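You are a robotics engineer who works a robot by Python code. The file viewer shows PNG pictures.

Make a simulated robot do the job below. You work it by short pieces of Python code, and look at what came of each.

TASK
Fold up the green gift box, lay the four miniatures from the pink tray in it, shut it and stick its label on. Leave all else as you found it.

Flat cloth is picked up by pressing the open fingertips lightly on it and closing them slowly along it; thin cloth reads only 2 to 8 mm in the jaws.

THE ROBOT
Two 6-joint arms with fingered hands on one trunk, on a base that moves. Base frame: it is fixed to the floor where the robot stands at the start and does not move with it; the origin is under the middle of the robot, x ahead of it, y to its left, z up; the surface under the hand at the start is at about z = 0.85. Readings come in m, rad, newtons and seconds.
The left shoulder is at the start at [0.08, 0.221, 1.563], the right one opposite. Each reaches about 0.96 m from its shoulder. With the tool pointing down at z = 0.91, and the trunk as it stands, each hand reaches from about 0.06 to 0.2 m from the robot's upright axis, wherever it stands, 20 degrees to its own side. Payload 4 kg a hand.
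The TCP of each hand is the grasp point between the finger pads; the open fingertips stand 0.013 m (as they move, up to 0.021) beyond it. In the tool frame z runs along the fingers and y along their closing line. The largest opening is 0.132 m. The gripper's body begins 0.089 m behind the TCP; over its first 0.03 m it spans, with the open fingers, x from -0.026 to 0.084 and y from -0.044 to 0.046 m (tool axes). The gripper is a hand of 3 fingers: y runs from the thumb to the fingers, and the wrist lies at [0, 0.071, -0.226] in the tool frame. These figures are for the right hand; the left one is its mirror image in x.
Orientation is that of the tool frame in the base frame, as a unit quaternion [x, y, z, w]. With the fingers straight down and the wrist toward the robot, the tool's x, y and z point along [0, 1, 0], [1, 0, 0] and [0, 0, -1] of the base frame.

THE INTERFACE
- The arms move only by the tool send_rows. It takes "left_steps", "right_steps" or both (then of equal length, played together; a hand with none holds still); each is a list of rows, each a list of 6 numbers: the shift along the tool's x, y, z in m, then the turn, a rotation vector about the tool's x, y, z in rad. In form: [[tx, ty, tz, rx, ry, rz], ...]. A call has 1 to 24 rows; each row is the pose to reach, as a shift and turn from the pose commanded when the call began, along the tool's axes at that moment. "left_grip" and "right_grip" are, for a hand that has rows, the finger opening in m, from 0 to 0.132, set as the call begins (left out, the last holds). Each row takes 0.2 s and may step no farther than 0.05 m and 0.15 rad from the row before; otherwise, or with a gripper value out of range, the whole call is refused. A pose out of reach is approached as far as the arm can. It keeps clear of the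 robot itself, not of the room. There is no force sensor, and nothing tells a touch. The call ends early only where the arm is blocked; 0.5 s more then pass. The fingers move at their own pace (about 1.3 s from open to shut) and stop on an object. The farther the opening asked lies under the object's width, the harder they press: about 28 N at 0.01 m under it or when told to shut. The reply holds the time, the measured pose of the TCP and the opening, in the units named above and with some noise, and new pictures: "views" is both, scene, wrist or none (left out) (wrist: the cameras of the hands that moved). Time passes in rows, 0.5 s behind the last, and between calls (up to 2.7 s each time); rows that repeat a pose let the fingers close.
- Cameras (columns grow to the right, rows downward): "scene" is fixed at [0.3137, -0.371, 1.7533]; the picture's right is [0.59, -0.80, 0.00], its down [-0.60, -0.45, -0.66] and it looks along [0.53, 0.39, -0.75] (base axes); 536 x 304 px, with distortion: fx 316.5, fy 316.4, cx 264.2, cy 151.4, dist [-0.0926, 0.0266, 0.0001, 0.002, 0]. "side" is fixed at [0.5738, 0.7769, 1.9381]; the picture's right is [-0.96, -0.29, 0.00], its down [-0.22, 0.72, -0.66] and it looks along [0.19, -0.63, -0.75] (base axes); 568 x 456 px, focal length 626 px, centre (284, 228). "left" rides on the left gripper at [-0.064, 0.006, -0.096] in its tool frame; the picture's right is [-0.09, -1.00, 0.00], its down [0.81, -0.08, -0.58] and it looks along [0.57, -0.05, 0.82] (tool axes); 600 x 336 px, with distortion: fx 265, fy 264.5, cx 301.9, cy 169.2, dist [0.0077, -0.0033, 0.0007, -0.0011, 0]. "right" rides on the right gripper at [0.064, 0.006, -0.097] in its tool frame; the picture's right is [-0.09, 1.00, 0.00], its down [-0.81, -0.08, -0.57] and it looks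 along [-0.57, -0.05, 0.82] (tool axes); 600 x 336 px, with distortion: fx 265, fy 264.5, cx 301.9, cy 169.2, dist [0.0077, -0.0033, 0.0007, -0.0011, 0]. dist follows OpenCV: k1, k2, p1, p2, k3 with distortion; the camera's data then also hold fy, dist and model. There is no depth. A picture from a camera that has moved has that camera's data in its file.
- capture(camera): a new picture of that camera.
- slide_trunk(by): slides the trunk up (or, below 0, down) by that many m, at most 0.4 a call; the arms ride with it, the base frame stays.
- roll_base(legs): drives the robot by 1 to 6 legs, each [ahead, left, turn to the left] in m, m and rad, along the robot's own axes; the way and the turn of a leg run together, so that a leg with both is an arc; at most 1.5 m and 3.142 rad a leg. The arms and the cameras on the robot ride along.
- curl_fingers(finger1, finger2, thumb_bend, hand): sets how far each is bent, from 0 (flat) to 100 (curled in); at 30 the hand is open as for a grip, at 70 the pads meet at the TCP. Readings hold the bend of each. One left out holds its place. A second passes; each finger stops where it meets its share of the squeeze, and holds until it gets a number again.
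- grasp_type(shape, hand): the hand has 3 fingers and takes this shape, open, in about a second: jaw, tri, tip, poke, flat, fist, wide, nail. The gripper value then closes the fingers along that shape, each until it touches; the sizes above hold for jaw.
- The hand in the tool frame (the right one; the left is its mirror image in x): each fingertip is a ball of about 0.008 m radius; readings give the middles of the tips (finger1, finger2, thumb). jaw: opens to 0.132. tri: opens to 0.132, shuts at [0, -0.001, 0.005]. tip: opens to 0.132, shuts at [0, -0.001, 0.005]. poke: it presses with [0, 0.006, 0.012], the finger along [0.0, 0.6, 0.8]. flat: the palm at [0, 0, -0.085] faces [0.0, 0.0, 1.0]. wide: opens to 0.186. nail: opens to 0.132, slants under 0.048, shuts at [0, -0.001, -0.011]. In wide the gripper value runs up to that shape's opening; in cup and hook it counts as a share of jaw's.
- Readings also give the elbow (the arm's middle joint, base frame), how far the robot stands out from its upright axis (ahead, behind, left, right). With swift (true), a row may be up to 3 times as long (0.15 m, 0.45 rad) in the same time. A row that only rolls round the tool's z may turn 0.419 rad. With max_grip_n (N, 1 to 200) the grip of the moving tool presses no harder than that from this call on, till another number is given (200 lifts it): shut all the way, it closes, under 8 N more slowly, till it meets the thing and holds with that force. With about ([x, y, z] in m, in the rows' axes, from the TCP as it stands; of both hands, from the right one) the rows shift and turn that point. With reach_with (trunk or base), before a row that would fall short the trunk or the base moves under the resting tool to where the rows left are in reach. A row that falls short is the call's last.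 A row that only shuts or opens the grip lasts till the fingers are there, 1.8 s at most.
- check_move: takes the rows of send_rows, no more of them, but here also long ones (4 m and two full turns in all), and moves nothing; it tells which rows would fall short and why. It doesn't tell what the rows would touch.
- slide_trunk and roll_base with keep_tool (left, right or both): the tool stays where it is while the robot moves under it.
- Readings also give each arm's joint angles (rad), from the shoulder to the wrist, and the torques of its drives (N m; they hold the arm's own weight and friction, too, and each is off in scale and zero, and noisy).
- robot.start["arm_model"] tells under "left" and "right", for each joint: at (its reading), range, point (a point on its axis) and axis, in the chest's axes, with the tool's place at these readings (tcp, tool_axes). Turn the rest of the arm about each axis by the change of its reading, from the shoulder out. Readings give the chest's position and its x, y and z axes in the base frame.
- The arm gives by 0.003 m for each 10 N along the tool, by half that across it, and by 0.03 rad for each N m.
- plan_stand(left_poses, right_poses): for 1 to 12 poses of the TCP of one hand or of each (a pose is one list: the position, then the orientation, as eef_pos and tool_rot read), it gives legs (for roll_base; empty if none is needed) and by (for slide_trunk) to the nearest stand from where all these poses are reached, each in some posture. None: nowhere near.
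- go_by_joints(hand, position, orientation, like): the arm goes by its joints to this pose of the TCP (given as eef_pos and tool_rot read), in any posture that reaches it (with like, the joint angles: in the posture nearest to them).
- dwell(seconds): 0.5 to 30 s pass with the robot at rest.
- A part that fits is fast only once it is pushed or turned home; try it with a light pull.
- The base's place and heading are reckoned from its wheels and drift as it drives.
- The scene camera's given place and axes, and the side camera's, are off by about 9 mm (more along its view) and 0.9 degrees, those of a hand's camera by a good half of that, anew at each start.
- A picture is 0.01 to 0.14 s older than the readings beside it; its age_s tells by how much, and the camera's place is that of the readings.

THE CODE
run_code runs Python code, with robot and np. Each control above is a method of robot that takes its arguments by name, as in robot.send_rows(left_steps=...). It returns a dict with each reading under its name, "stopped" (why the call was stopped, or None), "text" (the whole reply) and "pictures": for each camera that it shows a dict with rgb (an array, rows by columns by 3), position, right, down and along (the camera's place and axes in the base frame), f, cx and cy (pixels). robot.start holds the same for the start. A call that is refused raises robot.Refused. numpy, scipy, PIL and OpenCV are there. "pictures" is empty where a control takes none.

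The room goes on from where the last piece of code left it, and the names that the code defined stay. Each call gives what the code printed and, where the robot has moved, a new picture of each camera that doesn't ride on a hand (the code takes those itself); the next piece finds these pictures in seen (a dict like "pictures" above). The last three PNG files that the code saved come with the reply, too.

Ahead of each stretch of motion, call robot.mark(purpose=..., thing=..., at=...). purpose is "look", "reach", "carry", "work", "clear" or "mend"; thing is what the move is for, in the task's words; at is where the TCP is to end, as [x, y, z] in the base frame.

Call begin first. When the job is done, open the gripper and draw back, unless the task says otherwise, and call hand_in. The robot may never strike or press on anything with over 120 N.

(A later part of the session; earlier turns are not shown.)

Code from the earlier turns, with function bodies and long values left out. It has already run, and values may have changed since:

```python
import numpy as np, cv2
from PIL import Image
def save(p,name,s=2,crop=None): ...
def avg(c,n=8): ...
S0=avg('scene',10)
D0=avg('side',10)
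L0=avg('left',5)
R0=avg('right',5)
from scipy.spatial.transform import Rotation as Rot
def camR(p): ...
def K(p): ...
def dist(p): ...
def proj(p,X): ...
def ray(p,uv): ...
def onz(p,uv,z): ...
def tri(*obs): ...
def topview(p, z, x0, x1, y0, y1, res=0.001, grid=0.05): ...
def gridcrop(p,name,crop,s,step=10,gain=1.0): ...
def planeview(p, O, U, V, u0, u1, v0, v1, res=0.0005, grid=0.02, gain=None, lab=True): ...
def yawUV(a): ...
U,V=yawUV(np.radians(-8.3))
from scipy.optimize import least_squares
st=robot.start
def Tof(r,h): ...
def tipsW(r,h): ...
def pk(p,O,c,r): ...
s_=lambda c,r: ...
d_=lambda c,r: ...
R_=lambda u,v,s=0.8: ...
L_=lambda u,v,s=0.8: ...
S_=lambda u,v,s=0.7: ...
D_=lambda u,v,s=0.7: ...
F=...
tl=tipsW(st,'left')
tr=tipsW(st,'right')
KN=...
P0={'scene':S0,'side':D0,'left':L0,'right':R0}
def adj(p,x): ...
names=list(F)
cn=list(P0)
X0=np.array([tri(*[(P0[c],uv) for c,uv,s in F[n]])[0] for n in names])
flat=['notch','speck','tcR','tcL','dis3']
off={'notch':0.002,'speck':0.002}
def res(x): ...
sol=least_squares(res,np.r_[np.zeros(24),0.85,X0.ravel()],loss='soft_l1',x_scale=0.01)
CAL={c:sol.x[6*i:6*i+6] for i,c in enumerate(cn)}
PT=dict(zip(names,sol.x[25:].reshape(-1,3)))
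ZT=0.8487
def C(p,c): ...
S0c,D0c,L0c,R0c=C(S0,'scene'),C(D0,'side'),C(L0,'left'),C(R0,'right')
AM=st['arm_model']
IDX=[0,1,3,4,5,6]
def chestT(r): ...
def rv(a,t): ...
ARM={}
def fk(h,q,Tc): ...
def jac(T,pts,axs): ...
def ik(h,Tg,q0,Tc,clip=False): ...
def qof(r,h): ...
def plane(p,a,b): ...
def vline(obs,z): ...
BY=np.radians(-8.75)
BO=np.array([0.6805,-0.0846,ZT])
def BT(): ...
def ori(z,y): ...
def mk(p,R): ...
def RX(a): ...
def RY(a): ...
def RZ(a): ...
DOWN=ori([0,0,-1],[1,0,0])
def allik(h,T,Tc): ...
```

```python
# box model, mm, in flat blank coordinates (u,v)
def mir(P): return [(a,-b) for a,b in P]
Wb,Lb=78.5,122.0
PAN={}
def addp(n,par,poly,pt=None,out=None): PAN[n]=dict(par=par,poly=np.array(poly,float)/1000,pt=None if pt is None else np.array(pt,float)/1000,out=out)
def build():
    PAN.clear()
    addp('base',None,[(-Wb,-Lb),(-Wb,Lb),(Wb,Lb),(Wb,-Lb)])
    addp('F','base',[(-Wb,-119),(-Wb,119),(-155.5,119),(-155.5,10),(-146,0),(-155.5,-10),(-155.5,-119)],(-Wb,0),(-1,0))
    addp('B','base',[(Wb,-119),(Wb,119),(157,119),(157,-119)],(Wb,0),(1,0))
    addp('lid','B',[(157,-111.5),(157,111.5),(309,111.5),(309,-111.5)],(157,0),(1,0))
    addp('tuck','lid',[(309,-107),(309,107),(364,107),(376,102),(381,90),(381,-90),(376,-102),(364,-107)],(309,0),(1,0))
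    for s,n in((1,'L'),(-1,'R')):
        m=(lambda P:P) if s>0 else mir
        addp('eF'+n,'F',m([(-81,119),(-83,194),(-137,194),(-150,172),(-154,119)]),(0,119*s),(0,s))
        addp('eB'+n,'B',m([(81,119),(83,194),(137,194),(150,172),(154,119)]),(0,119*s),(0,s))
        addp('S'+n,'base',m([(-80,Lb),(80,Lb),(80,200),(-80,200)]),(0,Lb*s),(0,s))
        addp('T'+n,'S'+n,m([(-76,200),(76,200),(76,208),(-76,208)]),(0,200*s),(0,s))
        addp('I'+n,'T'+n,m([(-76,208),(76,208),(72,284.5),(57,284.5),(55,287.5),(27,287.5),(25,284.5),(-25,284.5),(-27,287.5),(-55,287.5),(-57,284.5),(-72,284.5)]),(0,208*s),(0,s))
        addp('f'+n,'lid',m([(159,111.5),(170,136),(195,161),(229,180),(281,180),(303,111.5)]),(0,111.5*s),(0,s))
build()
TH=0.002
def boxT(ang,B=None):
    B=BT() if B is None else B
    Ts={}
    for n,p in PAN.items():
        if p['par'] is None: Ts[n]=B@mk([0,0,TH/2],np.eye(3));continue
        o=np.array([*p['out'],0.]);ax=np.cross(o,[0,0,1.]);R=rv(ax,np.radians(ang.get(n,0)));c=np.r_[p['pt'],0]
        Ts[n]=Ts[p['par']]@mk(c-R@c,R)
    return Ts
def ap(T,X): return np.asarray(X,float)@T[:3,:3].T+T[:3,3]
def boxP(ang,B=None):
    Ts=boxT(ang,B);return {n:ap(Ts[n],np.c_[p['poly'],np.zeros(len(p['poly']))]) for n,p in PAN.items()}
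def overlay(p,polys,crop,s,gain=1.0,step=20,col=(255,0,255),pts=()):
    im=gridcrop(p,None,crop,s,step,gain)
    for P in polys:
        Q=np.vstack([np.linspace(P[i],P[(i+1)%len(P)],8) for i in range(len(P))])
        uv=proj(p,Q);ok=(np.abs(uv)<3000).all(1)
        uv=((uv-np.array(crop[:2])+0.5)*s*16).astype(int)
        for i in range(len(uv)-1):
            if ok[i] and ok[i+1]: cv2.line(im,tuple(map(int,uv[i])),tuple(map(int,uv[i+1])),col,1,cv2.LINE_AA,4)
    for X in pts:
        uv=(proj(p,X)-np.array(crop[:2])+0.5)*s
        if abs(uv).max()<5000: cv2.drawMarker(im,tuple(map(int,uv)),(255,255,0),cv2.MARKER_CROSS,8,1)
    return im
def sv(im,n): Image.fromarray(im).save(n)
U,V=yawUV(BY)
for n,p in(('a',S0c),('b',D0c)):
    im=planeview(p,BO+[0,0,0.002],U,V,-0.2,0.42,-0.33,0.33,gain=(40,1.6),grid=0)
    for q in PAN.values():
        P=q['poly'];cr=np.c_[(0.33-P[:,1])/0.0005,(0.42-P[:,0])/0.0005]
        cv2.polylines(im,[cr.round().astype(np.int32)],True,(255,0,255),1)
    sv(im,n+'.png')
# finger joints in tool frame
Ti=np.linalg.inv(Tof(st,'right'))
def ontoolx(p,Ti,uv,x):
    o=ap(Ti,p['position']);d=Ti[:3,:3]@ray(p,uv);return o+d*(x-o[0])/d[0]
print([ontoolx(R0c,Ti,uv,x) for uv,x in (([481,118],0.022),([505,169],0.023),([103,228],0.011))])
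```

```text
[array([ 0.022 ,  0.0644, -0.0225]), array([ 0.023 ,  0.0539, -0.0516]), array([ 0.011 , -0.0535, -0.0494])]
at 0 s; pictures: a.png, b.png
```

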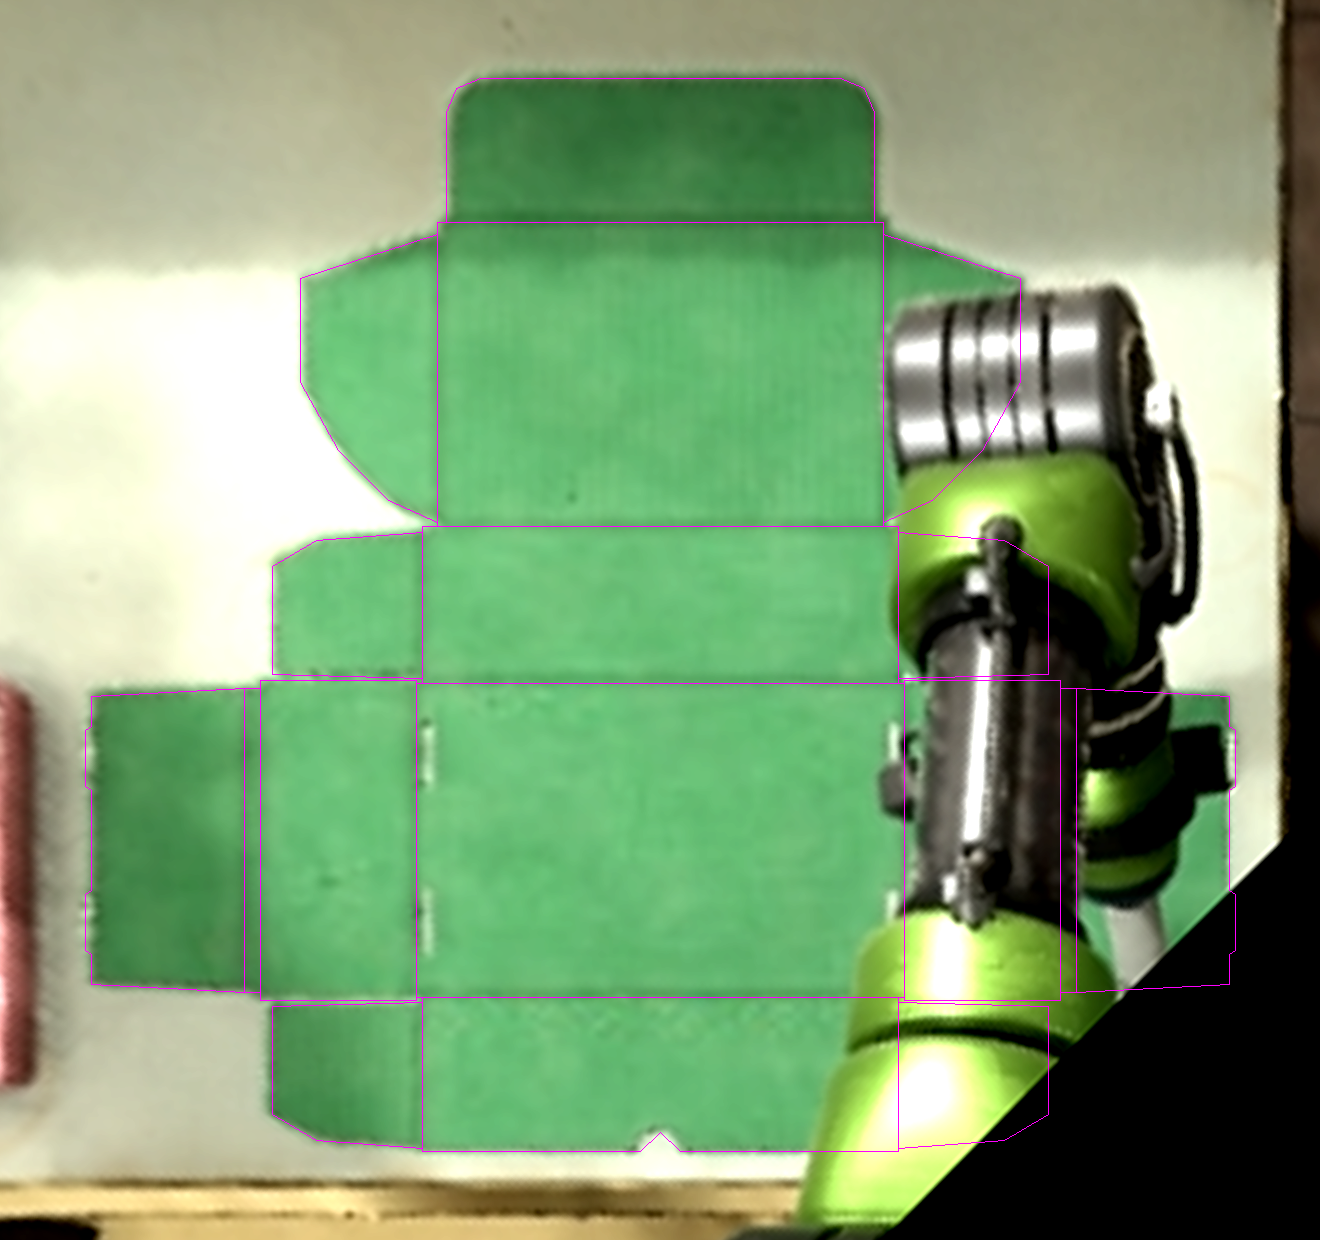

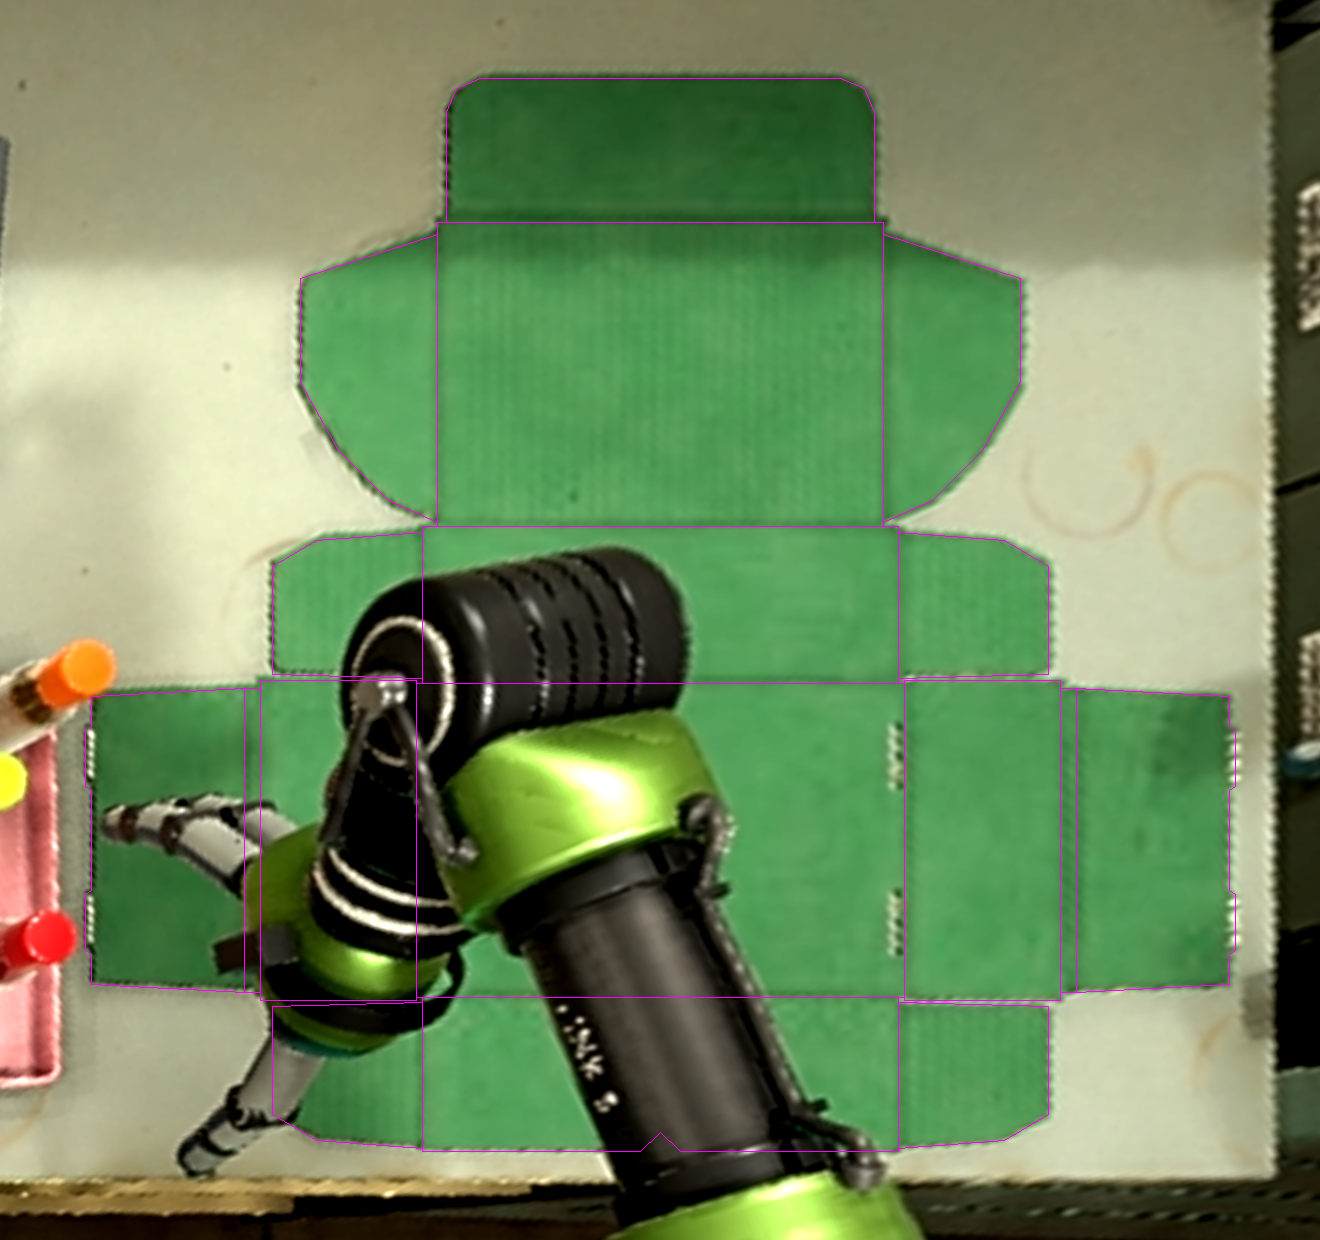

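```python
def HO(psi,tu=0,tv=0):
    # psi: yaw of the fingers' side from +u ; tu: tool points forward(+u) by tu ; tv: tool points left(+v) by tv
    return RX(tv)@RY(-tu)@RZ(psi)@DOWN
def standT(u,v,dz,dyaw=0):
    T=chestT(st);base=mk([-0.0052,0.0008,0],RZ(np.degrees(-0.003)))
    p=ap(BT(),[u,v,0]);p[2]=0
    T=mk(p,RZ(np.degrees(BY)+dyaw))@np.linalg.inv(base)@T;T[2,3]+=dz;return T
KP=[('left','hold',[0.02,0.07,0.013],HO(180)),('left','hold135',[0.02,0.07,0.013],HO(135)),('left','hold-135',[0.02,0.07,0.013],HO(-135)),
('left','notch',[0.16,0.105,0.02],HO(-90,0,-30)),('left','notchEnd',[0.04,0.105,0.09],RY(-55)@HO(-90,0,-35)),
('left','ears',[0,0.175,0.045],HO(180)),('left','ears2',[0,0.09,0.05],HO(180)),('left','ears0',[0,0.175,0.05],HO(0)),
('left','scoop',[0,0.26,0.0],HO(-90,0,-10)),('left','top',[0,0.1,0.16],HO(-90)),('left','pinch',[0,0.117,0.025],HO(-90)),
('left','scoop+',[0,0.26,0.0],HO(90,0,-10)),('left','top+',[0,0.1,0.16],HO(90)),
('left','bottle',[0,0.38,0.07],HO(90,45)),('left','bottle-',[0,0.38,0.07],HO(-90,45)),('left','lay',[0,0.0,0.02],HO(-90,-45)),('left','lay+',[0,0.0,0.02],HO(90,-45)),
('left','label',[0.2,0.43,0.072],HO(180,80)),('left','label0',[0.2,0.43,0.072],HO(0,80)),
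('right','front',[-0.135,-0.06,0.0],HO(180,12)),('right','front2',[-0.01,-0.06,0.06],HO(180,12)),
('right','ears',[0,-0.175,0.045],HO(180)),('right','ears2',[0,-0.09,0.05],HO(180)),
('right','scoop',[0,-0.26,0.0],HO(90,0,10)),('right','top',[0,-0.1,0.16],HO(90)),('right','pinch',[0,-0.117,0.025],HO(90)),('right','tuck',[0.06,0,0.31],HO(180,30))]
stands=[(-0.58,0,-0.1),(-0.55,0,-0.05),(-0.55,0,-0.1),(-0.55,0,-0.15),(-0.53,0,-0.1),(-0.53,0,-0.15)]
for h,n,p,R in KP:
    s=''
    for sd in stands:
        o=allik(h,BT()@mk(p,R),standT(*sd))
        o.sort(key=lambda a:a[0][4]>0)
        s+=' | %5.2f %5.2f'%(o[0][1],o[1][1]) if o else ' |     --     '
        if sd==stands[3] and o: qq=o[0][0]
    print('%s %-9s'%(h[0],n),s,np.round(qq,2))
```

```text
l hold       |  0.26 -0.03 |  0.33  0.02 |  0.28 -0.01 |  0.24 -0.03 |  0.29 -0.00 |  0.25 -0.03 [-0.35  0.16  1.63 -0.25 -1.14 -2.76]
l hold135    |  0.54  0.14 |  0.58  0.16 |  0.51  0.12 |  0.45  0.10 |  0.49  0.11 |  0.43  0.09 [-0.23  0.18  1.61  0.37 -1.19  2.55]
l hold-135   |  0.67  0.38 |  0.75  0.41 |  0.63  0.38 |  0.51  0.37 |  0.60  0.38 |  0.49  0.37 [-0.44  0.27  1.49 -0.65 -1.49 -1.96]
l notch      |     --      |     --      |     --      |  0.53 -0.10 |  0.55 -0.10 |  0.45 -0.11 [-0.11  0.79  0.67 -0.17 -1.48 -1.45]
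l notchEnd   |  0.86  0.02 |  0.95  0.10 |  0.78  0.03 |  0.64 -0.01 |  0.74  0.05 |  0.59  0.00 [-0.14 -0.15  1.92 -0.27 -0.84 -1.31]
l ears       | -0.02 -0.20 |  0.01 -0.19 | -0.01 -0.19 | -0.02 -0.20 | -0.00 -0.19 | -0.02 -0.20 [-0.12  0.06  1.85 -0.08 -1.22 -3.02]
l ears2      |  0.19 -0.06 |  0.25 -0.03 |  0.21 -0.05 |  0.18 -0.06 |  0.23 -0.04 |  0.19 -0.05 [-0.32  0.11  1.8  -0.22 -1.25 -2.82]
l ears0      | -0.26 -0.26 | -0.17 -0.21 | -0.32 -0.32 | -0.47 -0.47 | -0.36 -0.36 | -0.50 -0.50 [-0.09  0.44  1.34  0.09 -2.47  0.14]
l scoop      |  0.44  0.24 |  0.54  0.25 |  0.41  0.24 |  0.28  0.25 |  0.39  0.24 |  0.27  0.25 [ 0.02  0.23  1.53 -0.53 -1.72 -1.68]
l top        | -0.09 -0.09 | -0.03 -0.03 | -0.13 -0.13 | -0.22 -0.22 | -0.16 -0.16 | -0.25 -0.25 [-0.39  0.43  1.69 -0.85 -2.23 -1.68]
l pinch      |  0.21  0.21 |  0.29  0.29 |  0.17  0.17 |  0.05  0.05 |  0.14  0.14 |  0.03  0.03 [-0.36  0.32  1.45 -0.71 -1.95 -1.42]
l scoop+     |  0.28  0.28 |  0.36  0.36 |  0.24  0.24 |  0.14  0.14 |  0.22  0.22 |  0.12  0.12 [ 0.3   0.29  1.37  0.87 -1.87  1.44]
l top+       |  0.17  0.17 |  0.25  0.25 |  0.15  0.15 |  0.05  0.05 |  0.14  0.14 |  0.04  0.04 [-0.11  0.35  1.82  0.76 -1.95  2.05]
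l bottle     |  0.48  0.48 |  0.52  0.41 |  0.44  0.44 |  0.36  0.36 |  0.41  0.41 |  0.33  0.33 [ 0.64  0.01  1.79  1.   -1.65  0.79]
l bottle-    |  0.81  0.40 |  0.90  0.47 |  0.74  0.38 |  0.60  0.32 |  0.69  0.37 |  0.55  0.31 [ 0.28 -0.16  1.97 -0.6  -0.98 -1.43]
l lay        |     --      |     --      |     --      |     --      |     --      |     --      [ 0.28 -0.16  1.97 -0.6  -0.98 -1.43]
l lay+       |     --      |     --      |     --      |     --      |     --      |     --      [ 0.28 -0.16  1.97 -0.6  -0.98 -1.43]
l label      |     --      |     --      |     --      |  0.15  0.29 |     --      |  0.18  0.34 [ 0.45  0.46  0.58  2.71 -1.13  0.43]
l label0     |  0.83  0.12 |  0.71  0.22 |  0.99  0.11 |  1.07  0.06 |  1.08  0.11 |  1.04  0.07 [ 0.43  0.34  1.22  0.34 -0.94 -0.54]
r front      |  0.67  0.33 |  0.86  0.46 |  0.70  0.38 |  0.55  0.32 |  0.66  0.41 |  0.51  0.35 [-0.64 -0.31  2.02 -0.6  -1.01 -2.36]
r front2     |  0.37  0.13 |  0.49  0.20 |  0.41  0.15 |  0.34  0.11 |  0.43  0.17 |  0.36  0.13 [-0.44  0.    1.9  -0.39 -1.08 -2.66]
r ears       | -0.02 -0.20 |  0.00 -0.19 | -0.01 -0.19 | -0.02 -0.20 | -0.00 -0.19 | -0.02 -0.20 [-0.11  0.06  1.85 -0.08 -1.22 -3.03]
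r ears2      |  0.19 -0.06 |  0.25 -0.03 |  0.21 -0.05 |  0.18 -0.06 |  0.23 -0.04 |  0.19 -0.05 [-0.32  0.11  1.8  -0.22 -1.25 -2.82]
r scoop      |  0.44  0.24 |  0.54  0.25 |  0.41  0.24 |  0.28  0.25 |  0.39  0.24 |  0.27  0.25 [ 0.02  0.23  1.54 -0.53 -1.73 -1.68]
r top        | -0.09 -0.09 | -0.03 -0.03 | -0.13 -0.13 | -0.22 -0.22 | -0.16 -0.16 | -0.25 -0.25 [-0.39  0.43  1.69 -0.85 -2.23 -1.68]
r pinch      |  0.21  0.21 |  0.29  0.29 |  0.16  0.16 |  0.05  0.05 |  0.14  0.14 |  0.03  0.03 [-0.36  0.32  1.46 -0.71 -1.95 -1.42]
r tuck       |  0.28  0.26 |  0.37  0.32 |  0.29  0.28 |  0.21  0.26 |  0.29  0.31 |  0.21  0.28 [-0.56  0.37  2.1  -0.54 -1.34 -2.79]
at 0 s; pictures: none, as the robot has not moved
```

```python
from scipy.ndimage import gaussian_filter1d
from scipy.spatial.transform import Slerp
HS=('left','right')
G=dict(last=st,ang={},B=BT(),off=np.eye(4))
CMD={h:Tof(st,h) for h in HS}
# G['off']: maps robot-reported coordinates to camera-calibrated world coordinates
def W(T): return G['off']@T
def Wi(T): return np.linalg.inv(G['off'])@T
def meas(h,r=None): return W(Tof(r or G['last'],h))
def anchor(*hs):
    for h in hs or HS: CMD[h]=Tof(G['last'],h)
def cmd(h): return W(CMD[h])
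def inB(T): return np.linalg.inv(G['B'])@T
def PB(p,R): return G['B']@mk(p,R)
def tipsB(h,r=None):
    r=r or G['last'];return ap(inB(meas(h,r)),r[h+'_fingertips'])
def dense(Ts,smooth=0.0,ds=0.001):
    P=np.array([T[:3,3] for T in Ts]);Rr=Rot.from_matrix([T[:3,:3] for T in Ts])
    d=np.maximum(np.linalg.norm(np.diff(P,axis=0),axis=1),(Rr[:-1].inv()*Rr[1:]).magnitude()/3)+1e-7
    s=np.r_[0,np.cumsum(d)];n=max(int(s[-1]/ds),2)+1;t=np.linspace(0,s[-1],n)
    p=np.stack([np.interp(t,s,P[:,i]) for i in range(3)],1);q=Slerp(s,Rr)(np.clip(t,0,s[-1])).as_quat()
    for i in range(1,n):
        if q[i]@q[i-1]<0:q[i]*=-1
    if smooth>0 and n>5:
        X=np.c_[p,q];k=n-1
        Xp=np.vstack([2*X[0]-X[k:0:-1],X,2*X[-1]-X[-2::-1]])
        X=gaussian_filter1d(Xp,smooth/ds,axis=0,mode='nearest')[k:k+n];p=X[:,:3];q=X[:,3:]
    Rr=Rot.from_quat(q)
    d=np.maximum(np.linalg.norm(np.diff(p,axis=0),axis=1),(Rr[:-1].inv()*Rr[1:]).magnitude()/3)+1e-9
    return np.r_[0,np.cumsum(d)],p,Rr
def prof(n,ease=True):
    w=np.ones(n)
    if ease and n>=4: w[0]=0.55;w[-1]=0.45
    if ease and n>=10: w[-2]=0.8
    return np.cumsum(w)/w.sum()
def resample(D,fr):
    s,p,Rr=D;t=np.clip(np.asarray(fr)*s[-1],0,s[-1]);Rm=Slerp(s,Rr)(t).as_matrix()
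    return [mk([np.interp(x,s,p[:,i]) for i in range(3)],R) for x,R in zip(t,Rm)]
def traj(start,wps,step=0.04,smooth=0.015,n=None,ease=True):
    D=dense([start]+list(wps),smooth)
    if n is None:
        n=1
        while np.diff(np.r_[0,prof(n,ease)]).max()*D[0][-1]>step: n+=1
    return resample(D,prof(n,ease))
def traj2(L,R,step=0.04,smooth=0.015):
    n=max(len(traj(cmd('left'),L,step,smooth)),len(traj(cmd('right'),R,step,smooth)))
    return traj(cmd('left'),L,smooth=smooth,n=n),traj(cmd('right'),R,smooth=smooth,n=n)
def rows(h,Ts):
    Ti=np.linalg.inv(CMD[h]);o=[]
    for T in Ts:
        E=Ti@Wi(T);o.append([float(x) for x in np.r_[E[:3,3],Rot.from_matrix(E[:3,:3]).as_rotvec()]])
    return o
LOG=[]
def note(r): G['last']=r;LOG.append({k:v for k,v in r.items() if k not in('pictures',)});return r
def status(hs=HS):
    r=G['last']
    for h in hs:
        m=inB(meas(h));c=inB(cmd(h))
        print(h,'t',r['time'],'pos',np.round(m[:3,3]*1000,1),'err',np.round((m[:3,3]-c[:3,3])*1000,1),'rot',np.round(np.degrees(Rot.from_matrix(m[:3,:3]@c[:3,:3].T).as_rotvec()),1),'w',r[h+'_width'],'tips',np.round(tipsB(h)*1000,1).tolist(),'q',np.round(qof(r,h),2),'tq',np.array(r[h+'_joint torques'])[IDX])
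def run(L=None,R=None,lg=None,rg=None,quiet=False,**kw):
    tr={h:list(t) for h,t in(('left',L),('right',R)) if t is not None}
    n=max(len(t) for t in tr.values())
    for t in tr.values(): t+= [t[-1]]*(n-len(t))
    k=int(np.ceil(n/24));m=int(np.ceil(n/k))
    for i in range(0,n,m):
        a=dict(kw)
        for h,t in tr.items():
            a[h+'_steps']=rows(h,t[i:i+m]);g=lg if h=='left' else rg
            if g is not None and i==0:a[h+'_grip']=float(g)
        r=note(robot.send_rows(**a))
        if r['stopped']:
            print('STOPPED',r['stopped']);print(r['text'][:600]);anchor(*tr);break
        for h,t in tr.items(): CMD[h]=Wi(t[i:i+m][-1])
    if not quiet: status(tuple(tr))
    return r
def mark(purpose,thing,T):
    p=Wi(T)[:3,3] if np.ndim(T)==2 else T
    robot.mark(purpose=purpose,thing=thing,at=[round(float(x),3) for x in p])
def cam(c,n=3):
    p=avg(c,n)
    if c in HS:
        p=adj(p,CAL[c]);O=G['off']
        p['position']=ap(O,p['position'])
        for k in('right','down','along'):p[k]=O[:3,:3]@p[k]
        return p
    return adj(p,CAL[c])
# ---- clearance model
def finger(tip,alpha):
    sg=1 if tip[3]>0 else -1
    y,z=tip[1]*sg,tip[2];a=np.radians(alpha)
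    D=np.array([y+0.029*np.sin(a),z-0.029*np.cos(a)]);M=np.array([0.025,-0.09]);v=D-M;d=min(np.linalg.norm(v),0.0779);e=v/np.linalg.norm(v)
    l=(0.048**2-0.030**2+d*d)/(2*d);Pp=M+e*l+np.array([e[1],-e[0]])*np.sqrt(max(0.048**2-l*l,0))
    pts=np.vstack([np.linspace(M,Pp,5)[:-1],np.linspace(Pp,D,4)[:-1],np.linspace(D,[y,z],5)])
    return np.c_[np.full(len(pts),tip[0]),pts[:,0]*sg,pts[:,1],np.r_[[0.011]*5,[0.01]*3,0.009,0.0085,0.008,0.008]]
def handS(h,w=0.132,shape='jaw',tips=None,al=None):
    if tips is None:
        z=0.005 if (shape=='jaw' or w>0.06) else -0.011
        if w>0.14: z=0.005-(w-0.132)/0.054*0.018
        tips=[[0.012,w/2+0.008,z],[-0.012,w/2+0.008,z],[0,-w/2-0.008,z]]
    if al is None:
        a=(25-44*min(w,0.186)/0.132) if (shape=='jaw' or w>0.06) else 55;al=[a]*3
    S=[finger([*t,s],a) for t,s,a in zip(tips,(1,1,-1),al)];lab=['f1']*12+['f2']*12+['th']*12
    sx=1 if h=='right' else -1
    b=[[0,y,z,0.028] for y in(-0.018,0,0.018) for z in(-0.112,-0.13)]+[[0,0.0,-0.14,0.04],[0,0.02,-0.165,0.037],[0,0.045,-0.195,0.04],[0,0.071,-0.226,0.058]]
    c=[[sx*x,0.006,z,0.014] for x,z in((0.07,-0.102),(0.07,-0.112),(0.05,-0.12),(0.035,-0.125))]
    return np.vstack(S+[b,c]),np.array(lab+['body']*9+['wrist']+['cam']*4)
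def armS(h,q,Tc):
    T,p,a=fk(h,q,Tc)
    o=[[*x,0.045] for x in np.linspace(p[2],p[4],8)[1:-1]]+[[*p[2],0.08]]+[[*x,0.06] for x in np.linspace(p[1],p[2],6)[1:-1]]
    return np.array(o),np.array(['fore']*6+['elbow']+['upper']*4)
def dpoly(X,T,poly):
    Y=ap(np.linalg.inv(T),X);A=poly;Bq=np.roll(poly,-1,0);E=Bq-A
    Wv=Y[:,None,:2]-A[None];t=np.clip((Wv*E).sum(-1)/(E*E).sum(-1),0,1);d=np.linalg.norm(Wv-t[...,None]*E,axis=-1).min(1)
    cr=((A[None,:,1]>Y[:,None,1])!=(Bq[None,:,1]>Y[:,None,1]))&(Y[:,None,0]<E[None,:,0]*(Y[:,None,1]-A[None,:,1])/(E[None,:,1]+1e-12)+A[None,:,0])
    d[cr.sum(1)%2==1]=0
    return np.hypot(d,Y[:,2])-TH/2
B0=BT()
def dbox(X,T,lo,hi):
    Y=ap(np.linalg.inv(T),X);d=np.maximum(np.array(lo)-Y,Y-np.array(hi));return np.linalg.norm(np.maximum(d,0),axis=1)+np.minimum(d.max(1),0)
BOT={'O':PT['capO'][:2],'R':PT['capR'][:2],'Y':PT['capY'][:2],'G':onz(D0c,[274.3,378.5],0.958)[:2]}
trayc=onz(D0c,[[265,361.5],[353.3,398],[225.8,413]],ZT+0.018);print('tray',ap(np.linalg.inv(B0),trayc),{k:ap(np.linalg.inv(B0),[*v,0.958]) for k,v in BOT.items()},{k:ap(np.linalg.inv(B0),PT[k]) for k in('lab1','lab2','lab3','lab4','dis1','dis2','dis3')})
OBS={'table':(B0,[-0.168,-0.311,-0.8],[0.6,0.65,0]),'door':(B0,[-0.16,-1.2,-0.8],[-0.108,-0.352,1.3]),'handle':(B0,[-0.225,-0.43,0.07],[-0.04,-0.395,0.45]),
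     'tray':(B0,[-0.122,0.305,0],[0.088,0.45,0.018]),'disp':(B0,[0.21,0.35,0],[0.33,0.485,0.073]),'shelf':(B0,[0.46,-0.35,0],[0.7,0.7,0.45])}
def dobs(X,ang=None,B=None):
    o={k:dbox(X,*v) for k,v in OBS.items()}
    for k,c in BOT.items():
        d=np.stack([np.linalg.norm(X[:,:2]-c,axis=1)-0.016,X[:,2]-0.959],1);o['bot'+k]=np.linalg.norm(np.maximum(d,0),axis=1)+np.minimum(d.max(1),0)
    if ang is not None:
        Ts=boxT(ang,G['B'] if B is None else B)
        for n,p in PAN.items(): o[n]=dpoly(X,Ts[n],p['poly'])
    return o
def check(L=None,R=None,hl=None,hr=None,ang=None,thr=0.012,Tc=None,q0=None,verbose=True):
    Tc=W(chestT(G['last'])) if Tc is None else Tc
    tr={'left':list(L) if L is not None else [cmd('left')],'right':list(R) if R is not None else [cmd('right')]}
    n=max(len(t) for t in tr.values())
    for t in tr.values(): t+=[t[-1]]*(n-len(t))
    q={h:qof(G['last'],h) for h in HS} if q0 is None else dict(q0)
    hm={'left':hl,'right':hr};worst={};jm={h:(9,0,0) for h in HS};dq={h:0 for h in HS}
    for i in range(n):
        S={}
        a=ang[min(i,len(ang)-1)] if isinstance(ang,list) else (G['ang'] if ang is None else ang)
        for h in HS:
            qn,e,m=ik(h,tr[h][i],q[h],Tc)
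            if i>0:dq[h]=max(dq[h],np.abs(qn-q[h]).max())
            q[h]=qn
            if e>2e-3: print(h,i,'unreachable',round(e,4))
            if m.min()<jm[h][0]: jm[h]=(round(float(m.min()),2),int(m.argmin()),i)
            x=hm[h];x=x[min(i,len(x)-1)] if isinstance(x,list) else x
            s,l=x if x is not None else handS(h,G['last'][h+'_width'],G['last'][h+'_shape'],tips=G['last'][h+'_fingertips'])
            s2,l2=armS(h,qn,Tc);X=np.vstack([ap(tr[h][i],s[:,:3]),s2[:,:3]]);r=np.r_[s[:,3],s2[:,3]];l=np.r_[l,l2];S[h]=(X,r,l)
            for k,d in dobs(X,a).items():
                d=d-r
                for lab in set(l[d<thr]):
                    v=d[l==lab].min();key=(h[0],str(lab),k)
                    if key not in worst or v<worst[key][0]: worst[key]=(v,i)
        D=np.linalg.norm(S['left'][0][:,None]-S['right'][0][None],axis=-1)-S['left'][1][:,None]-S['right'][1][None]
        a_,b_=np.unravel_index(D.argmin(),D.shape);key=('LR','','')
        if key not in worst or D.min()<worst[key][0]: worst[key]=(D.min(),i,str(S['left'][2][a_]),str(S['right'][2][b_]))
    if verbose:
        print('n',n,'jointmargin',jm,'maxdq',{h:round(float(v),2) for h,v in dq.items()},'qend',{h:np.round(v,2).tolist() for h,v in q.items()})
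        print('  ',' ; '.join('%s %s-%s %.0f@%s'%(*k,v[0]*1000,','.join(map(str,v[1:]))) for k,v in sorted(worst.items(),key=lambda a:a[1][0])))
    return q
# first move: swing both hands round to the working yaw, inward and up; the stand then rides them to over the blank
base0=mk([-0.0052,0.0008,0],RZ(np.degrees(-0.003)));p1=ap(B0,[-0.545,0,0]);p1[2]=0;base1=mk(p1,RZ(np.degrees(BY)))
leg=np.linalg.inv(base0)@base1;print('leg',leg[:2,3],np.arctan2(leg[1,0],leg[0,0]))
ride=mk([0,0,-0.1],np.eye(3))@base1@np.linalg.inv(base0)
TL=np.linalg.inv(ride)@PB([0.0,0.09,0.07],HO(180));TR=np.linalg.inv(ride)@PB([-0.135,-0.075,0.06],HO(180,10))
print(TL[:3,3],TR[:3,3])
def yawpath(T0,T1,sgn,fr,lift=None):
    R0=T0[:3,:3];R1=T1[:3,:3];y0=np.degrees(np.arctan2(R0[1,1],R0[0,1]));y1=np.degrees(np.arctan2(R1[1,1],R1[0,1]))
    dy=(y1-y0)%360 if sgn>0 else -((y0-y1)%360)
    E=Rot.from_matrix(R1@(RZ(dy)@R0).T).as_rotvec()
    return [mk(T0[:3,3]+(T1[:3,3]-T0[:3,3])*f+(np.array(lift(f)) if lift else 0),Rot.from_rotvec(E*f).as_matrix()@RZ(dy*f)@R0) for f in fr]
fr=prof(23)
Lp=yawpath(cmd('left'),TL,-1,fr,lambda f:[0,0,0.02*np.sin(np.pi*f**0.5)]);Rp=yawpath(cmd('right'),TR,1,fr,lambda f:[0,0.03*np.sin(np.pi*f**0.7),0])
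check(Lp,Rp,thr=0.04)
print(robot.check_move(left_steps=rows('left',Lp),right_steps=rows('right',Rp))['text'])
```

```text
tray [[ 0.0588  0.3131  0.018 ]
 [-0.12    0.3087  0.018 ]
 [ 0.0748  0.4359  0.018 ]] {'O': array([0.0549, 0.3393, 0.1093]), 'R': array([-0.0665,  0.3572,  0.1093]), 'Y': array([-0.082 ,  0.4102,  0.1093]), 'G': array([0.0047, 0.379 , 0.1093])} {'lab1': array([0.2893, 0.3797, 0.0734]), 'lab2': array([0.2956, 0.457 , 0.0737]), 'lab3': array([0.1806, 0.4667, 0.0735]), 'lab4': array([0.1758, 0.3899, 0.0709]), 'dis1': array([0.3124, 0.3578, 0.0719]), 'dis2': array([0.3237, 0.4747, 0.0704]), 'dis3': array([0.2169, 0.4829, 0.    ])}
leg [ 0.147  -0.0021] -0.14971630954950385
[0.5401 0.0892 1.0187] [ 0.4046 -0.0754  1.0087]
n 23 jointmargin {'left': (-0.12, 4, 3), 'right': (-0.08, 4, 3)} maxdq {'left': 0.15, 'right': 0.15} qend {'left': [-0.33, 0.09, 1.74, -0.22, -1.17, -2.8], 'right': [-0.59, -0.33, 2.07, -0.52, -1.03, -2.44]}
   LR - 82@15,fore,wrist
left hand would fall short: row 1, 2, 3, 4, 5, 6, 7, 8, 9, 10, 11, 12, 13, 14, 15, 23 (row 1: joint 5 at its end (1 is at the shoulder); short by 0.007 m and 0.035 rad; another posture of the arm reaches the last pose; with reach_with the robot looks for a place from which the rows are in reach)
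right hand would fall short: row 1, 2, 3, 4, 5, 6, 7, 8, 9, 10, 11, 12, 13, 14, 15, 16, 17, 18 (row 1: joint 5 at its end (1 is at the shoulder); short by 0.012 m and 0.07 rad; another posture of the arm reaches the last pose; with reach_with the robot looks for a place from which the rows are in reach)
left fingertips at the last pose, as now bent (base frame): [[0.463, 0.101, 1.015], [0.463, 0.077, 1.015], [0.612, 0.089, 1.017]]
right fingertips at the last pose, as now bent (base frame): [[0.331, -0.087, 0.992], [0.331, -0.063, 0.992], [0.477, -0.076, 1.019]]
at 0 s; pictures: scene, side
```

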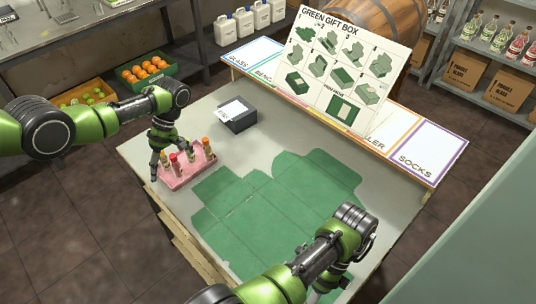

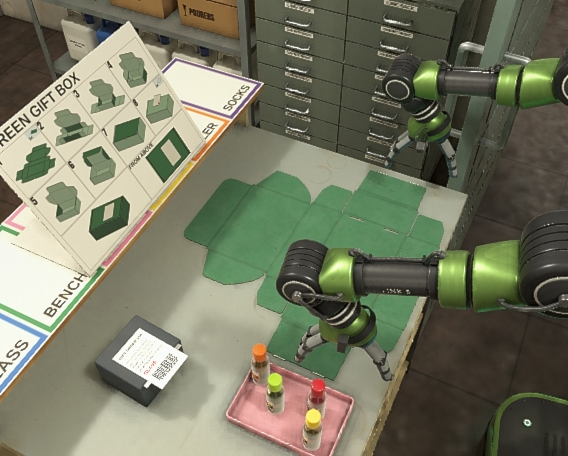

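```python
TL=np.linalg.inv(ride)@PB([0.02,0.06,0.075],HO(-90));TR=np.linalg.inv(ride)@PB([-0.14,-0.08,0.06],HO(180,6))
def lean(Ts,fr,f):
    return [mk(T[:3,3],RY(-f(x))@T[:3,:3]) for T,x in zip(Ts,fr)]
fr=prof(24)
Lp=lean(yawpath(cmd('left'),TL,-1,fr,lambda f:[0,0,0.012*np.sin(np.pi*f**0.5)]),fr,lambda f:17*np.sin(np.pi*f**0.75))
Rp=lean(yawpath(cmd('right'),TR,1,fr**1.08,lambda f:[0,0.03*np.sin(np.pi*f**0.7),0]),fr,lambda f:18*np.sin(np.pi*f**0.65))
check(Lp,Rp,thr=0.04)
def maxstep(Ts,T0):
    Ts=[T0]+Ts;return max(np.linalg.norm(a[:3,3]-b[:3,3]) for a,b in zip(Ts,Ts[1:])),max(Rot.from_matrix(a[:3,:3].T@b[:3,:3]).magnitude() for a,b in zip(Ts,Ts[1:]))
print(maxstep(Lp,cmd('left')),maxstep(Rp,cmd('right')))
print(robot.check_move(left_steps=rows('left',Lp),right_steps=rows('right',Rp))['text'])
```

```text
n 24 jointmargin {'left': (-0.09, 4, 2), 'right': (-0.02, 4, 0)} maxdq {'left': 0.2, 'right': 0.21} qend {'left': [-0.45, 0.42, 1.29, -0.68, -1.97, -1.31], 'right': [-0.56, -0.31, 2.08, -0.44, -1.1, -2.52]}
   LR - 71@23,fore,wrist
(np.float64(0.009879118823511805), 0.09399854594028985) (np.float64(0.01703490151178372), 0.14960345542854617)
left hand would fall short: row 1, 2, 3, 4, 5, 6, 7, 8, 9, 10, 11, 12, 13, 14, 15, 16, 17, 18, 19, 20, 21, 22, 23, 24 (row 1: joint 5 at its end (1 is at the shoulder); short by 0.007 m and 0.052 rad; another posture of the arm reaches the last pose; with reach_with the robot looks for a place from which the rows are in reach)
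right hand would fall short: row 1, 2, 3, 4, 5, 6, 7, 8, 9, 10 (row 1: joint 5 at its end (1 is at the shoulder); short by 0.01 m and 0.087 rad; another posture of the arm reaches the last pose; with reach_with the robot looks for a place from which the rows are in reach)
left fingertips at the last pose, as now bent (base frame): [[0.545, -0.015, 1.02], [0.569, -0.015, 1.02], [0.558, 0.134, 1.021]]
right fingertips at the last pose, as now bent (base frame): [[0.325, -0.092, 0.997], [0.325, -0.068, 0.997], [0.473, -0.081, 1.014]]
at 0 s; pictures: scene, side
```

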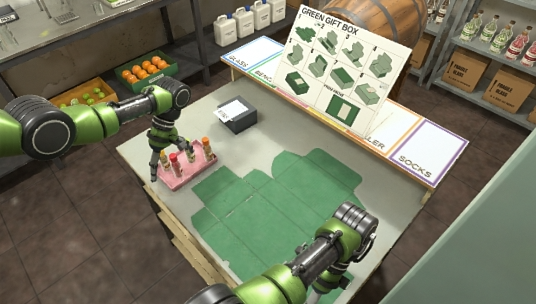

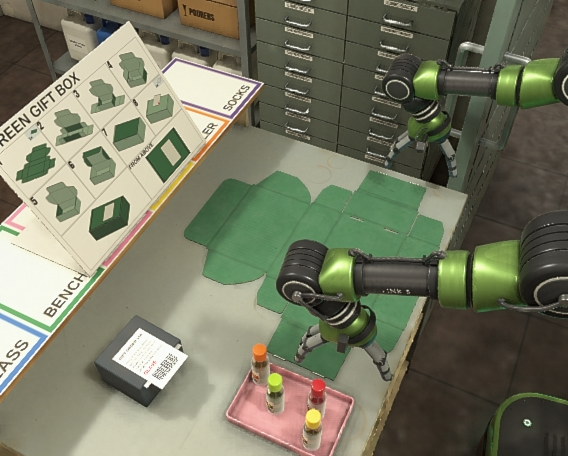

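```python
TL=np.linalg.inv(ride)@PB([0.02,0.06,0.075],HO(-95,14));TR=np.linalg.inv(ride)@PB([-0.14,-0.08,0.06],HO(180,6))
def jlist(h,Ts,Tc=None,q=None):
    Tc=W(chestT(G['last'])) if Tc is None else Tc;q=qof(G['last'],h) if q is None else q;o=[]
    for T in Ts: q,e,m=ik(h,T,q,Tc);o.append(q)
    return np.array(o)
fr=prof(24,False)
f0=np.linspace(0,1,60)[1:]
Lw=lean(yawpath(cmd('left'),TL,-1,f0**1.2,lambda f:[0,0,0.012*np.sin(np.pi*f**0.5)]),f0,lambda f:20*min(1,f/0.08)*np.cos(np.pi/2*f)**1.0)
Rw=lean(yawpath(cmd('right'),TR,1,f0**1.15,lambda f:[0,0.03*np.sin(np.pi*f**0.7),0]),f0,lambda f:19*min(1,f/0.04)*np.cos(np.pi/2*f)**2)
Lp=resample(dense([cmd('left')]+Lw),np.linspace(0,1,25)[1:]**0.85);Rp=resample(dense([cmd('right')]+Rw),fr)
check(Lp,Rp,thr=0.04)
print(maxstep(Lp,cmd('left')),maxstep(Rp,cmd('right')))
print(np.round(jlist('left',Lp)[:,4],2),np.round(jlist('right',Rp)[:,4],2))
print(robot.check_move(left_steps=rows('left',Lp),right_steps=rows('right',Rp))['text'])
```

```text
n 24 jointmargin {'left': (-0.05, 4, 0), 'right': (-0.0, 4, 0)} maxdq {'left': 0.2, 'right': 0.21} qend {'left': [-0.51, 0.27, 1.5, -0.77, -1.81, -1.24], 'right': [-0.56, -0.31, 2.08, -0.44, -1.1, -2.52]}
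   LR - 52@23,fore,wrist
(np.float64(0.011094130724989314), 0.13091736293229653) (np.float64(0.018823993627369882), 0.14170206061607643)
[-2.06 -2.04 -2.01 -2.   -2.01 -2.01 -2.01 -2.01 -2.01 -2.01 -2.   -2.   -1.99 -1.98 -1.97 -1.95 -1.94 -1.92 -1.91 -1.89 -1.87 -1.85 -1.83 -1.81] [-2.01 -1.95 -1.93 -1.93 -1.93 -1.93 -1.91 -1.9  -1.87 -1.85 -1.81 -1.77 -1.73 -1.68 -1.63 -1.57 -1.52 -1.46 -1.39 -1.33 -1.27 -1.21 -1.15 -1.1 ]
left hand would fall short: row 1, 2, 3, 4, 5, 6, 7, 8, 9, 10, 11, 12, 13, 14, 15, 16, 17, 18, 19, 20, 21, 22, 23, 24 (row 1: joint 5 at its end (1 is at the shoulder); short by 0.006 m and 0.105 rad; another posture of the arm reaches the last pose; with reach_with the robot looks for a place from which the rows are in reach)
right hand would fall short: row 1, 2 (row 1: joint 5 at its end (1 is at the shoulder); short by 0.006 m and 0.122 rad; another posture of the arm reaches the last pose; with reach_with the robot looks for a place from which the rows are in reach)
left fingertips at the last pose, as now bent (base frame): [[0.54, -0.014, 1.016], [0.564, -0.016, 1.022], [0.565, 0.134, 1.023]]
right fingertips at the last pose, as now bent (base frame): [[0.325, -0.092, 0.997], [0.325, -0.068, 0.997], [0.473, -0.081, 1.014]]
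at 0 s; pictures: scene, side
```

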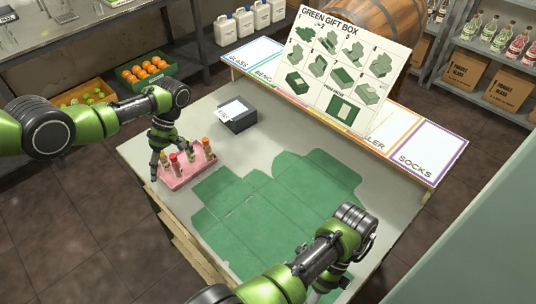

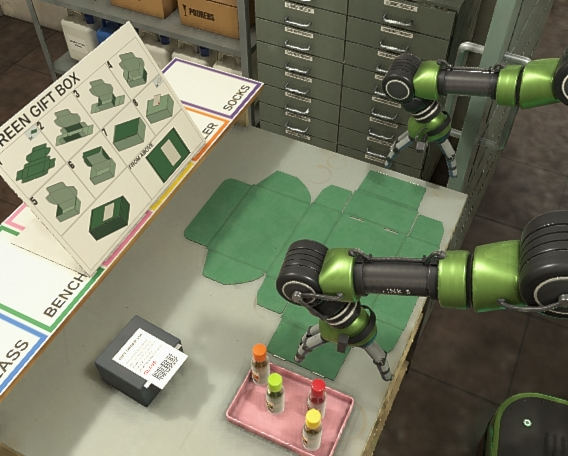

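```python
def jpath(h,Tg,seed=None,bump=None,n=60,T0=None,q0=None):
    Tc=W(chestT(G['last']));T0=cmd(h) if T0 is None else T0
    qa,e,m=ik(h,T0,qof(G['last'],h) if q0 is None else q0,Tc);qb,e,m=ik(h,Tg,qa if seed is None else seed,Tc)
    assert e<1e-3
    o=[]
    for f in np.linspace(0,1,n+1)[1:]:
        q=qa+(qb-qa)*f
        if bump: q=q+np.array(bump(f))
        o.append(fk(h,q,Tc)[0])
    return o
print(robot.check_move(left_steps=rows('left',[TL]))['text'][:300])
Lw=jpath('left',TL,[-0.5,0.27,1.5,-0.77,-1.8,-1.24],lambda f:[0,0,0,0,0.16*min(1,f/0.02)*(1-f),0])
Rw=jpath('right',TR,[-0.56,-0.31,2.08,-0.44,-1.1,-2.52],lambda f:[0,0,0,0,0.13*min(1,f/0.02)*(1-f)**3,0])
Lp=resample(dense([cmd('left')]+Lw),np.linspace(0,1,25)[1:]**0.78);Rp=resample(dense([cmd('right')]+Rw),np.linspace(0,1,25)[1:])
check(Lp,Rp,thr=0.04)
print(maxstep(Lp,cmd('left')),maxstep(Rp,cmd('right')))
print(np.round(jlist('left',Lp)[:,4],2),np.round(jlist('right',Rp)[:,4],2))
print(np.round([T[:3,3] for T in Lp[::3]],3),np.round([T[:3,3] for T in Rp[::3]],3))
print(robot.check_move(left_steps=rows('left',Lp),right_steps=rows('right',Rp))['text'])
```

```text
left hand would fall short: row 1 (row 1: joint 5 at its end (1 is at the shoulder); short by 0.193 m and 1.606 rad; another posture of the arm reaches the last pose; with reach_with the robot looks for a place from which the rows are in reach)
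left fingertips at the last pose, as now bent (base fra
n 24 jointmargin {'left': (0.19, 4, 23), 'right': (0.14, 4, 0)} maxdq {'left': 0.06, 'right': 0.1} qend {'left': [-0.51, 0.27, 1.5, -0.77, -1.81, -1.24], 'right': [-0.56, -0.31, 2.08, -0.44, -1.1, -2.52]}
   r th-eFR 21@9 ; r th-F 22@10 ; r th-table 23@9 ; l f2-botO 24@1 ; l f2-botG 28@0 ; r th-SR 30@7 ; l f1-botO 32@0 ; r th-TR 37@5 ; r th-base 37@9 ; r th-IR 38@4 ; LR - 50@22,fore,wrist
(np.float64(0.03424822951003747), 0.15084391827223365) (np.float64(0.028195739478409327), 0.1387466607129577)
[-1.78 -1.76 -1.76 -1.76 -1.76 -1.77 -1.77 -1.77 -1.78 -1.78 -1.78 -1.78 -1.79 -1.79 -1.79 -1.79 -1.8  -1.8  -1.8  -1.8  -1.81 -1.81 -1.81 -1.81] [-1.87 -1.83 -1.8  -1.78 -1.75 -1.72 -1.69 -1.66 -1.63 -1.6  -1.56 -1.53 -1.5  -1.46 -1.43 -1.39 -1.36 -1.32 -1.28 -1.25 -1.21 -1.17 -1.13 -1.1 ]
[[0.67  0.236 0.977]
 [0.681 0.197 0.971]
 [0.678 0.163 0.97 ]
 [0.667 0.134 0.972]
 [0.652 0.109 0.978]
 [0.632 0.089 0.986]
 [0.608 0.074 0.997]
 [0.58  0.063 1.012]] [[ 0.616 -0.318  0.937]
 [ 0.62  -0.25   0.921]
 [ 0.602 -0.187  0.915]
 [ 0.569 -0.135  0.915]
 [ 0.528 -0.098  0.92 ]
 [ 0.484 -0.077  0.932]
 [ 0.445 -0.071  0.951]
 [ 0.415 -0.074  0.981]]
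every row is in reach
left fingertips at the last pose, as now bent (base frame): [[0.54, -0.014, 1.016], [0.564, -0.016, 1.022], [0.565, 0.134, 1.023]]
right fingertips at the last pose, as now bent (base frame): [[0.325, -0.092, 0.997], [0.325, -0.068, 0.997], [0.473, -0.081, 1.014]]
at 0 s; pictures: scene, side
```

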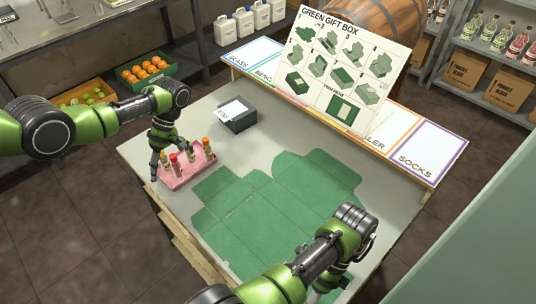

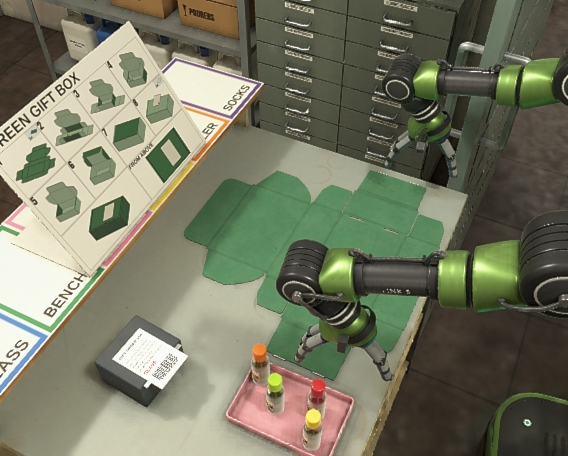

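```python
Lp=resample(dense([cmd('left')]+Lw),np.linspace(0,1,25)[1:]**0.82)
hl=[handS('left',max(0.07,0.132-0.02*(i+1))) for i in range(24)]
check(Lp,Rp,hl=hl,thr=0.03);print(maxstep(Lp,cmd('left')))
mark('reach','green gift box: front wall',PB([-0.14,-0.08,0.06],np.eye(3)))
r=note(robot.grasp_type(shape='nail',hand='right'));print(r['right_fingertips'],r['right_bend'])
r=run(Lp,Rp,lg=0.07,rg=0.044)
print(r['text'])
pr=cam('right');pl=cam('left')
save(pr,'r.png');save(pl,'l.png')
```

```text
n 24 jointmargin {'left': (0.19, 4, 23), 'right': (0.14, 4, 0)} maxdq {'left': 0.06, 'right': 0.1} qend {'left': [-0.51, 0.27, 1.5, -0.77, -1.81, -1.24], 'right': [-0.56, -0.31, 2.08, -0.44, -1.1, -2.52]}
   r th-eFR 21@9 ; r th-F 22@10 ; r th-table 23@9 ; l f1-botG 28@0 ; LR - 51@22,fore,wrist
(np.float64(0.030462285073529365), 0.1334781228342591)
[[0.0125, 0.0743, 0.005], [-0.0114, 0.0737, 0.0053], [-0.0002, -0.0746, 0.0046]] [30.0, 30.0, 30.0]
left t 7.1 pos [-143.1  123.3  177.1] err [-2.1 -0.5  2.1] rot [ 0.1 -0.1  0.2] w 0.0694 tips [[-149.6, 81.6, 168.8], [-128.3, 82.7, 173.7], [-145.0, 168.1, 174.3]] q [-0.51  0.26  1.52 -0.78 -1.83 -1.24] tq [ 0.17 12.1   7.83 -0.7  -0.07  0.08]
right t 7.1 pos [-279.8  -38.   161.1] err [-1.5  0.6  1.1] rot [ 0.1 -0.2  0. ] w 0.0432 tips [[-308.1, -54.6, 169.1], [-312.5, -31.1, 168.7], [-250.7, -33.6, 176.6]] q [-0.57 -0.31  2.09 -0.45 -1.1  -2.5 ] tq [ 0.77  2.69  7.41 -0.42  0.36  0.06]
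time: 7.1
left_eef_pos: [0.5578, 0.059, 1.0258]
left_tool_rot: [0.992, -0.043, 0.123, -0.006]
left_width: 0.0694
left_shape: jaw
left_bend: [49.0, 49.0, 49.0]
left_fingertips: [[-0.0109, 0.0413, 0.0049], [0.011, 0.0416, 0.0053], [0.0002, -0.0448, 0.004]]
left_joint angles: [-0.51, 0.257, 0.0, 1.525, -0.775, -1.826, -1.243]
left_joint torques: [0.17, 12.1, -0.79, 7.83, -0.7, -0.07, 0.08]
left_elbow: [0.1939, 0.1539, 1.2107]
right_eef_pos: [0.3982, -0.0796, 1.0098]
right_tool_rot: [-0.705, 0.707, -0.038, 0.039]
right_width: 0.0432
right_shape: nail
right_bend: [61.0, 61.0, 48.0]
right_fingertips: [[0.0122, 0.0294, -0.0113], [-0.0117, 0.0303, -0.0109], [0.0, -0.0309, -0.0122]]
right_joint angles: [-0.567, -0.314, 0.0, 2.089, -0.454, -1.098, -2.505]
right_joint torques: [0.77, 2.69, 0.24, 7.41, -0.42, 0.36, 0.06]
right_elbow: [0.0115, -0.2638, 1.1937]
left joints allow a turn about the tool's z of: [1.745, -0.349]
right joints allow a turn about the tool's z of: [1.047, -0.349]
trunk travel left (down, up): [-0.815, 0.025]
robot x, y, heading: [-0.0052, 0.0008, -0.003]
stands out: [0.576, 0.29, 0.318, 0.336]
chest position: [0.0029, -0.0011, 1.5625]
chest axes: [[1.0, 0.0, -0.0017], [0.0, 1.0, 0.0004], [0.0017, -0.0004, 1.0]]
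at 7 s; pictures: scene, side, r.png, l.png
```

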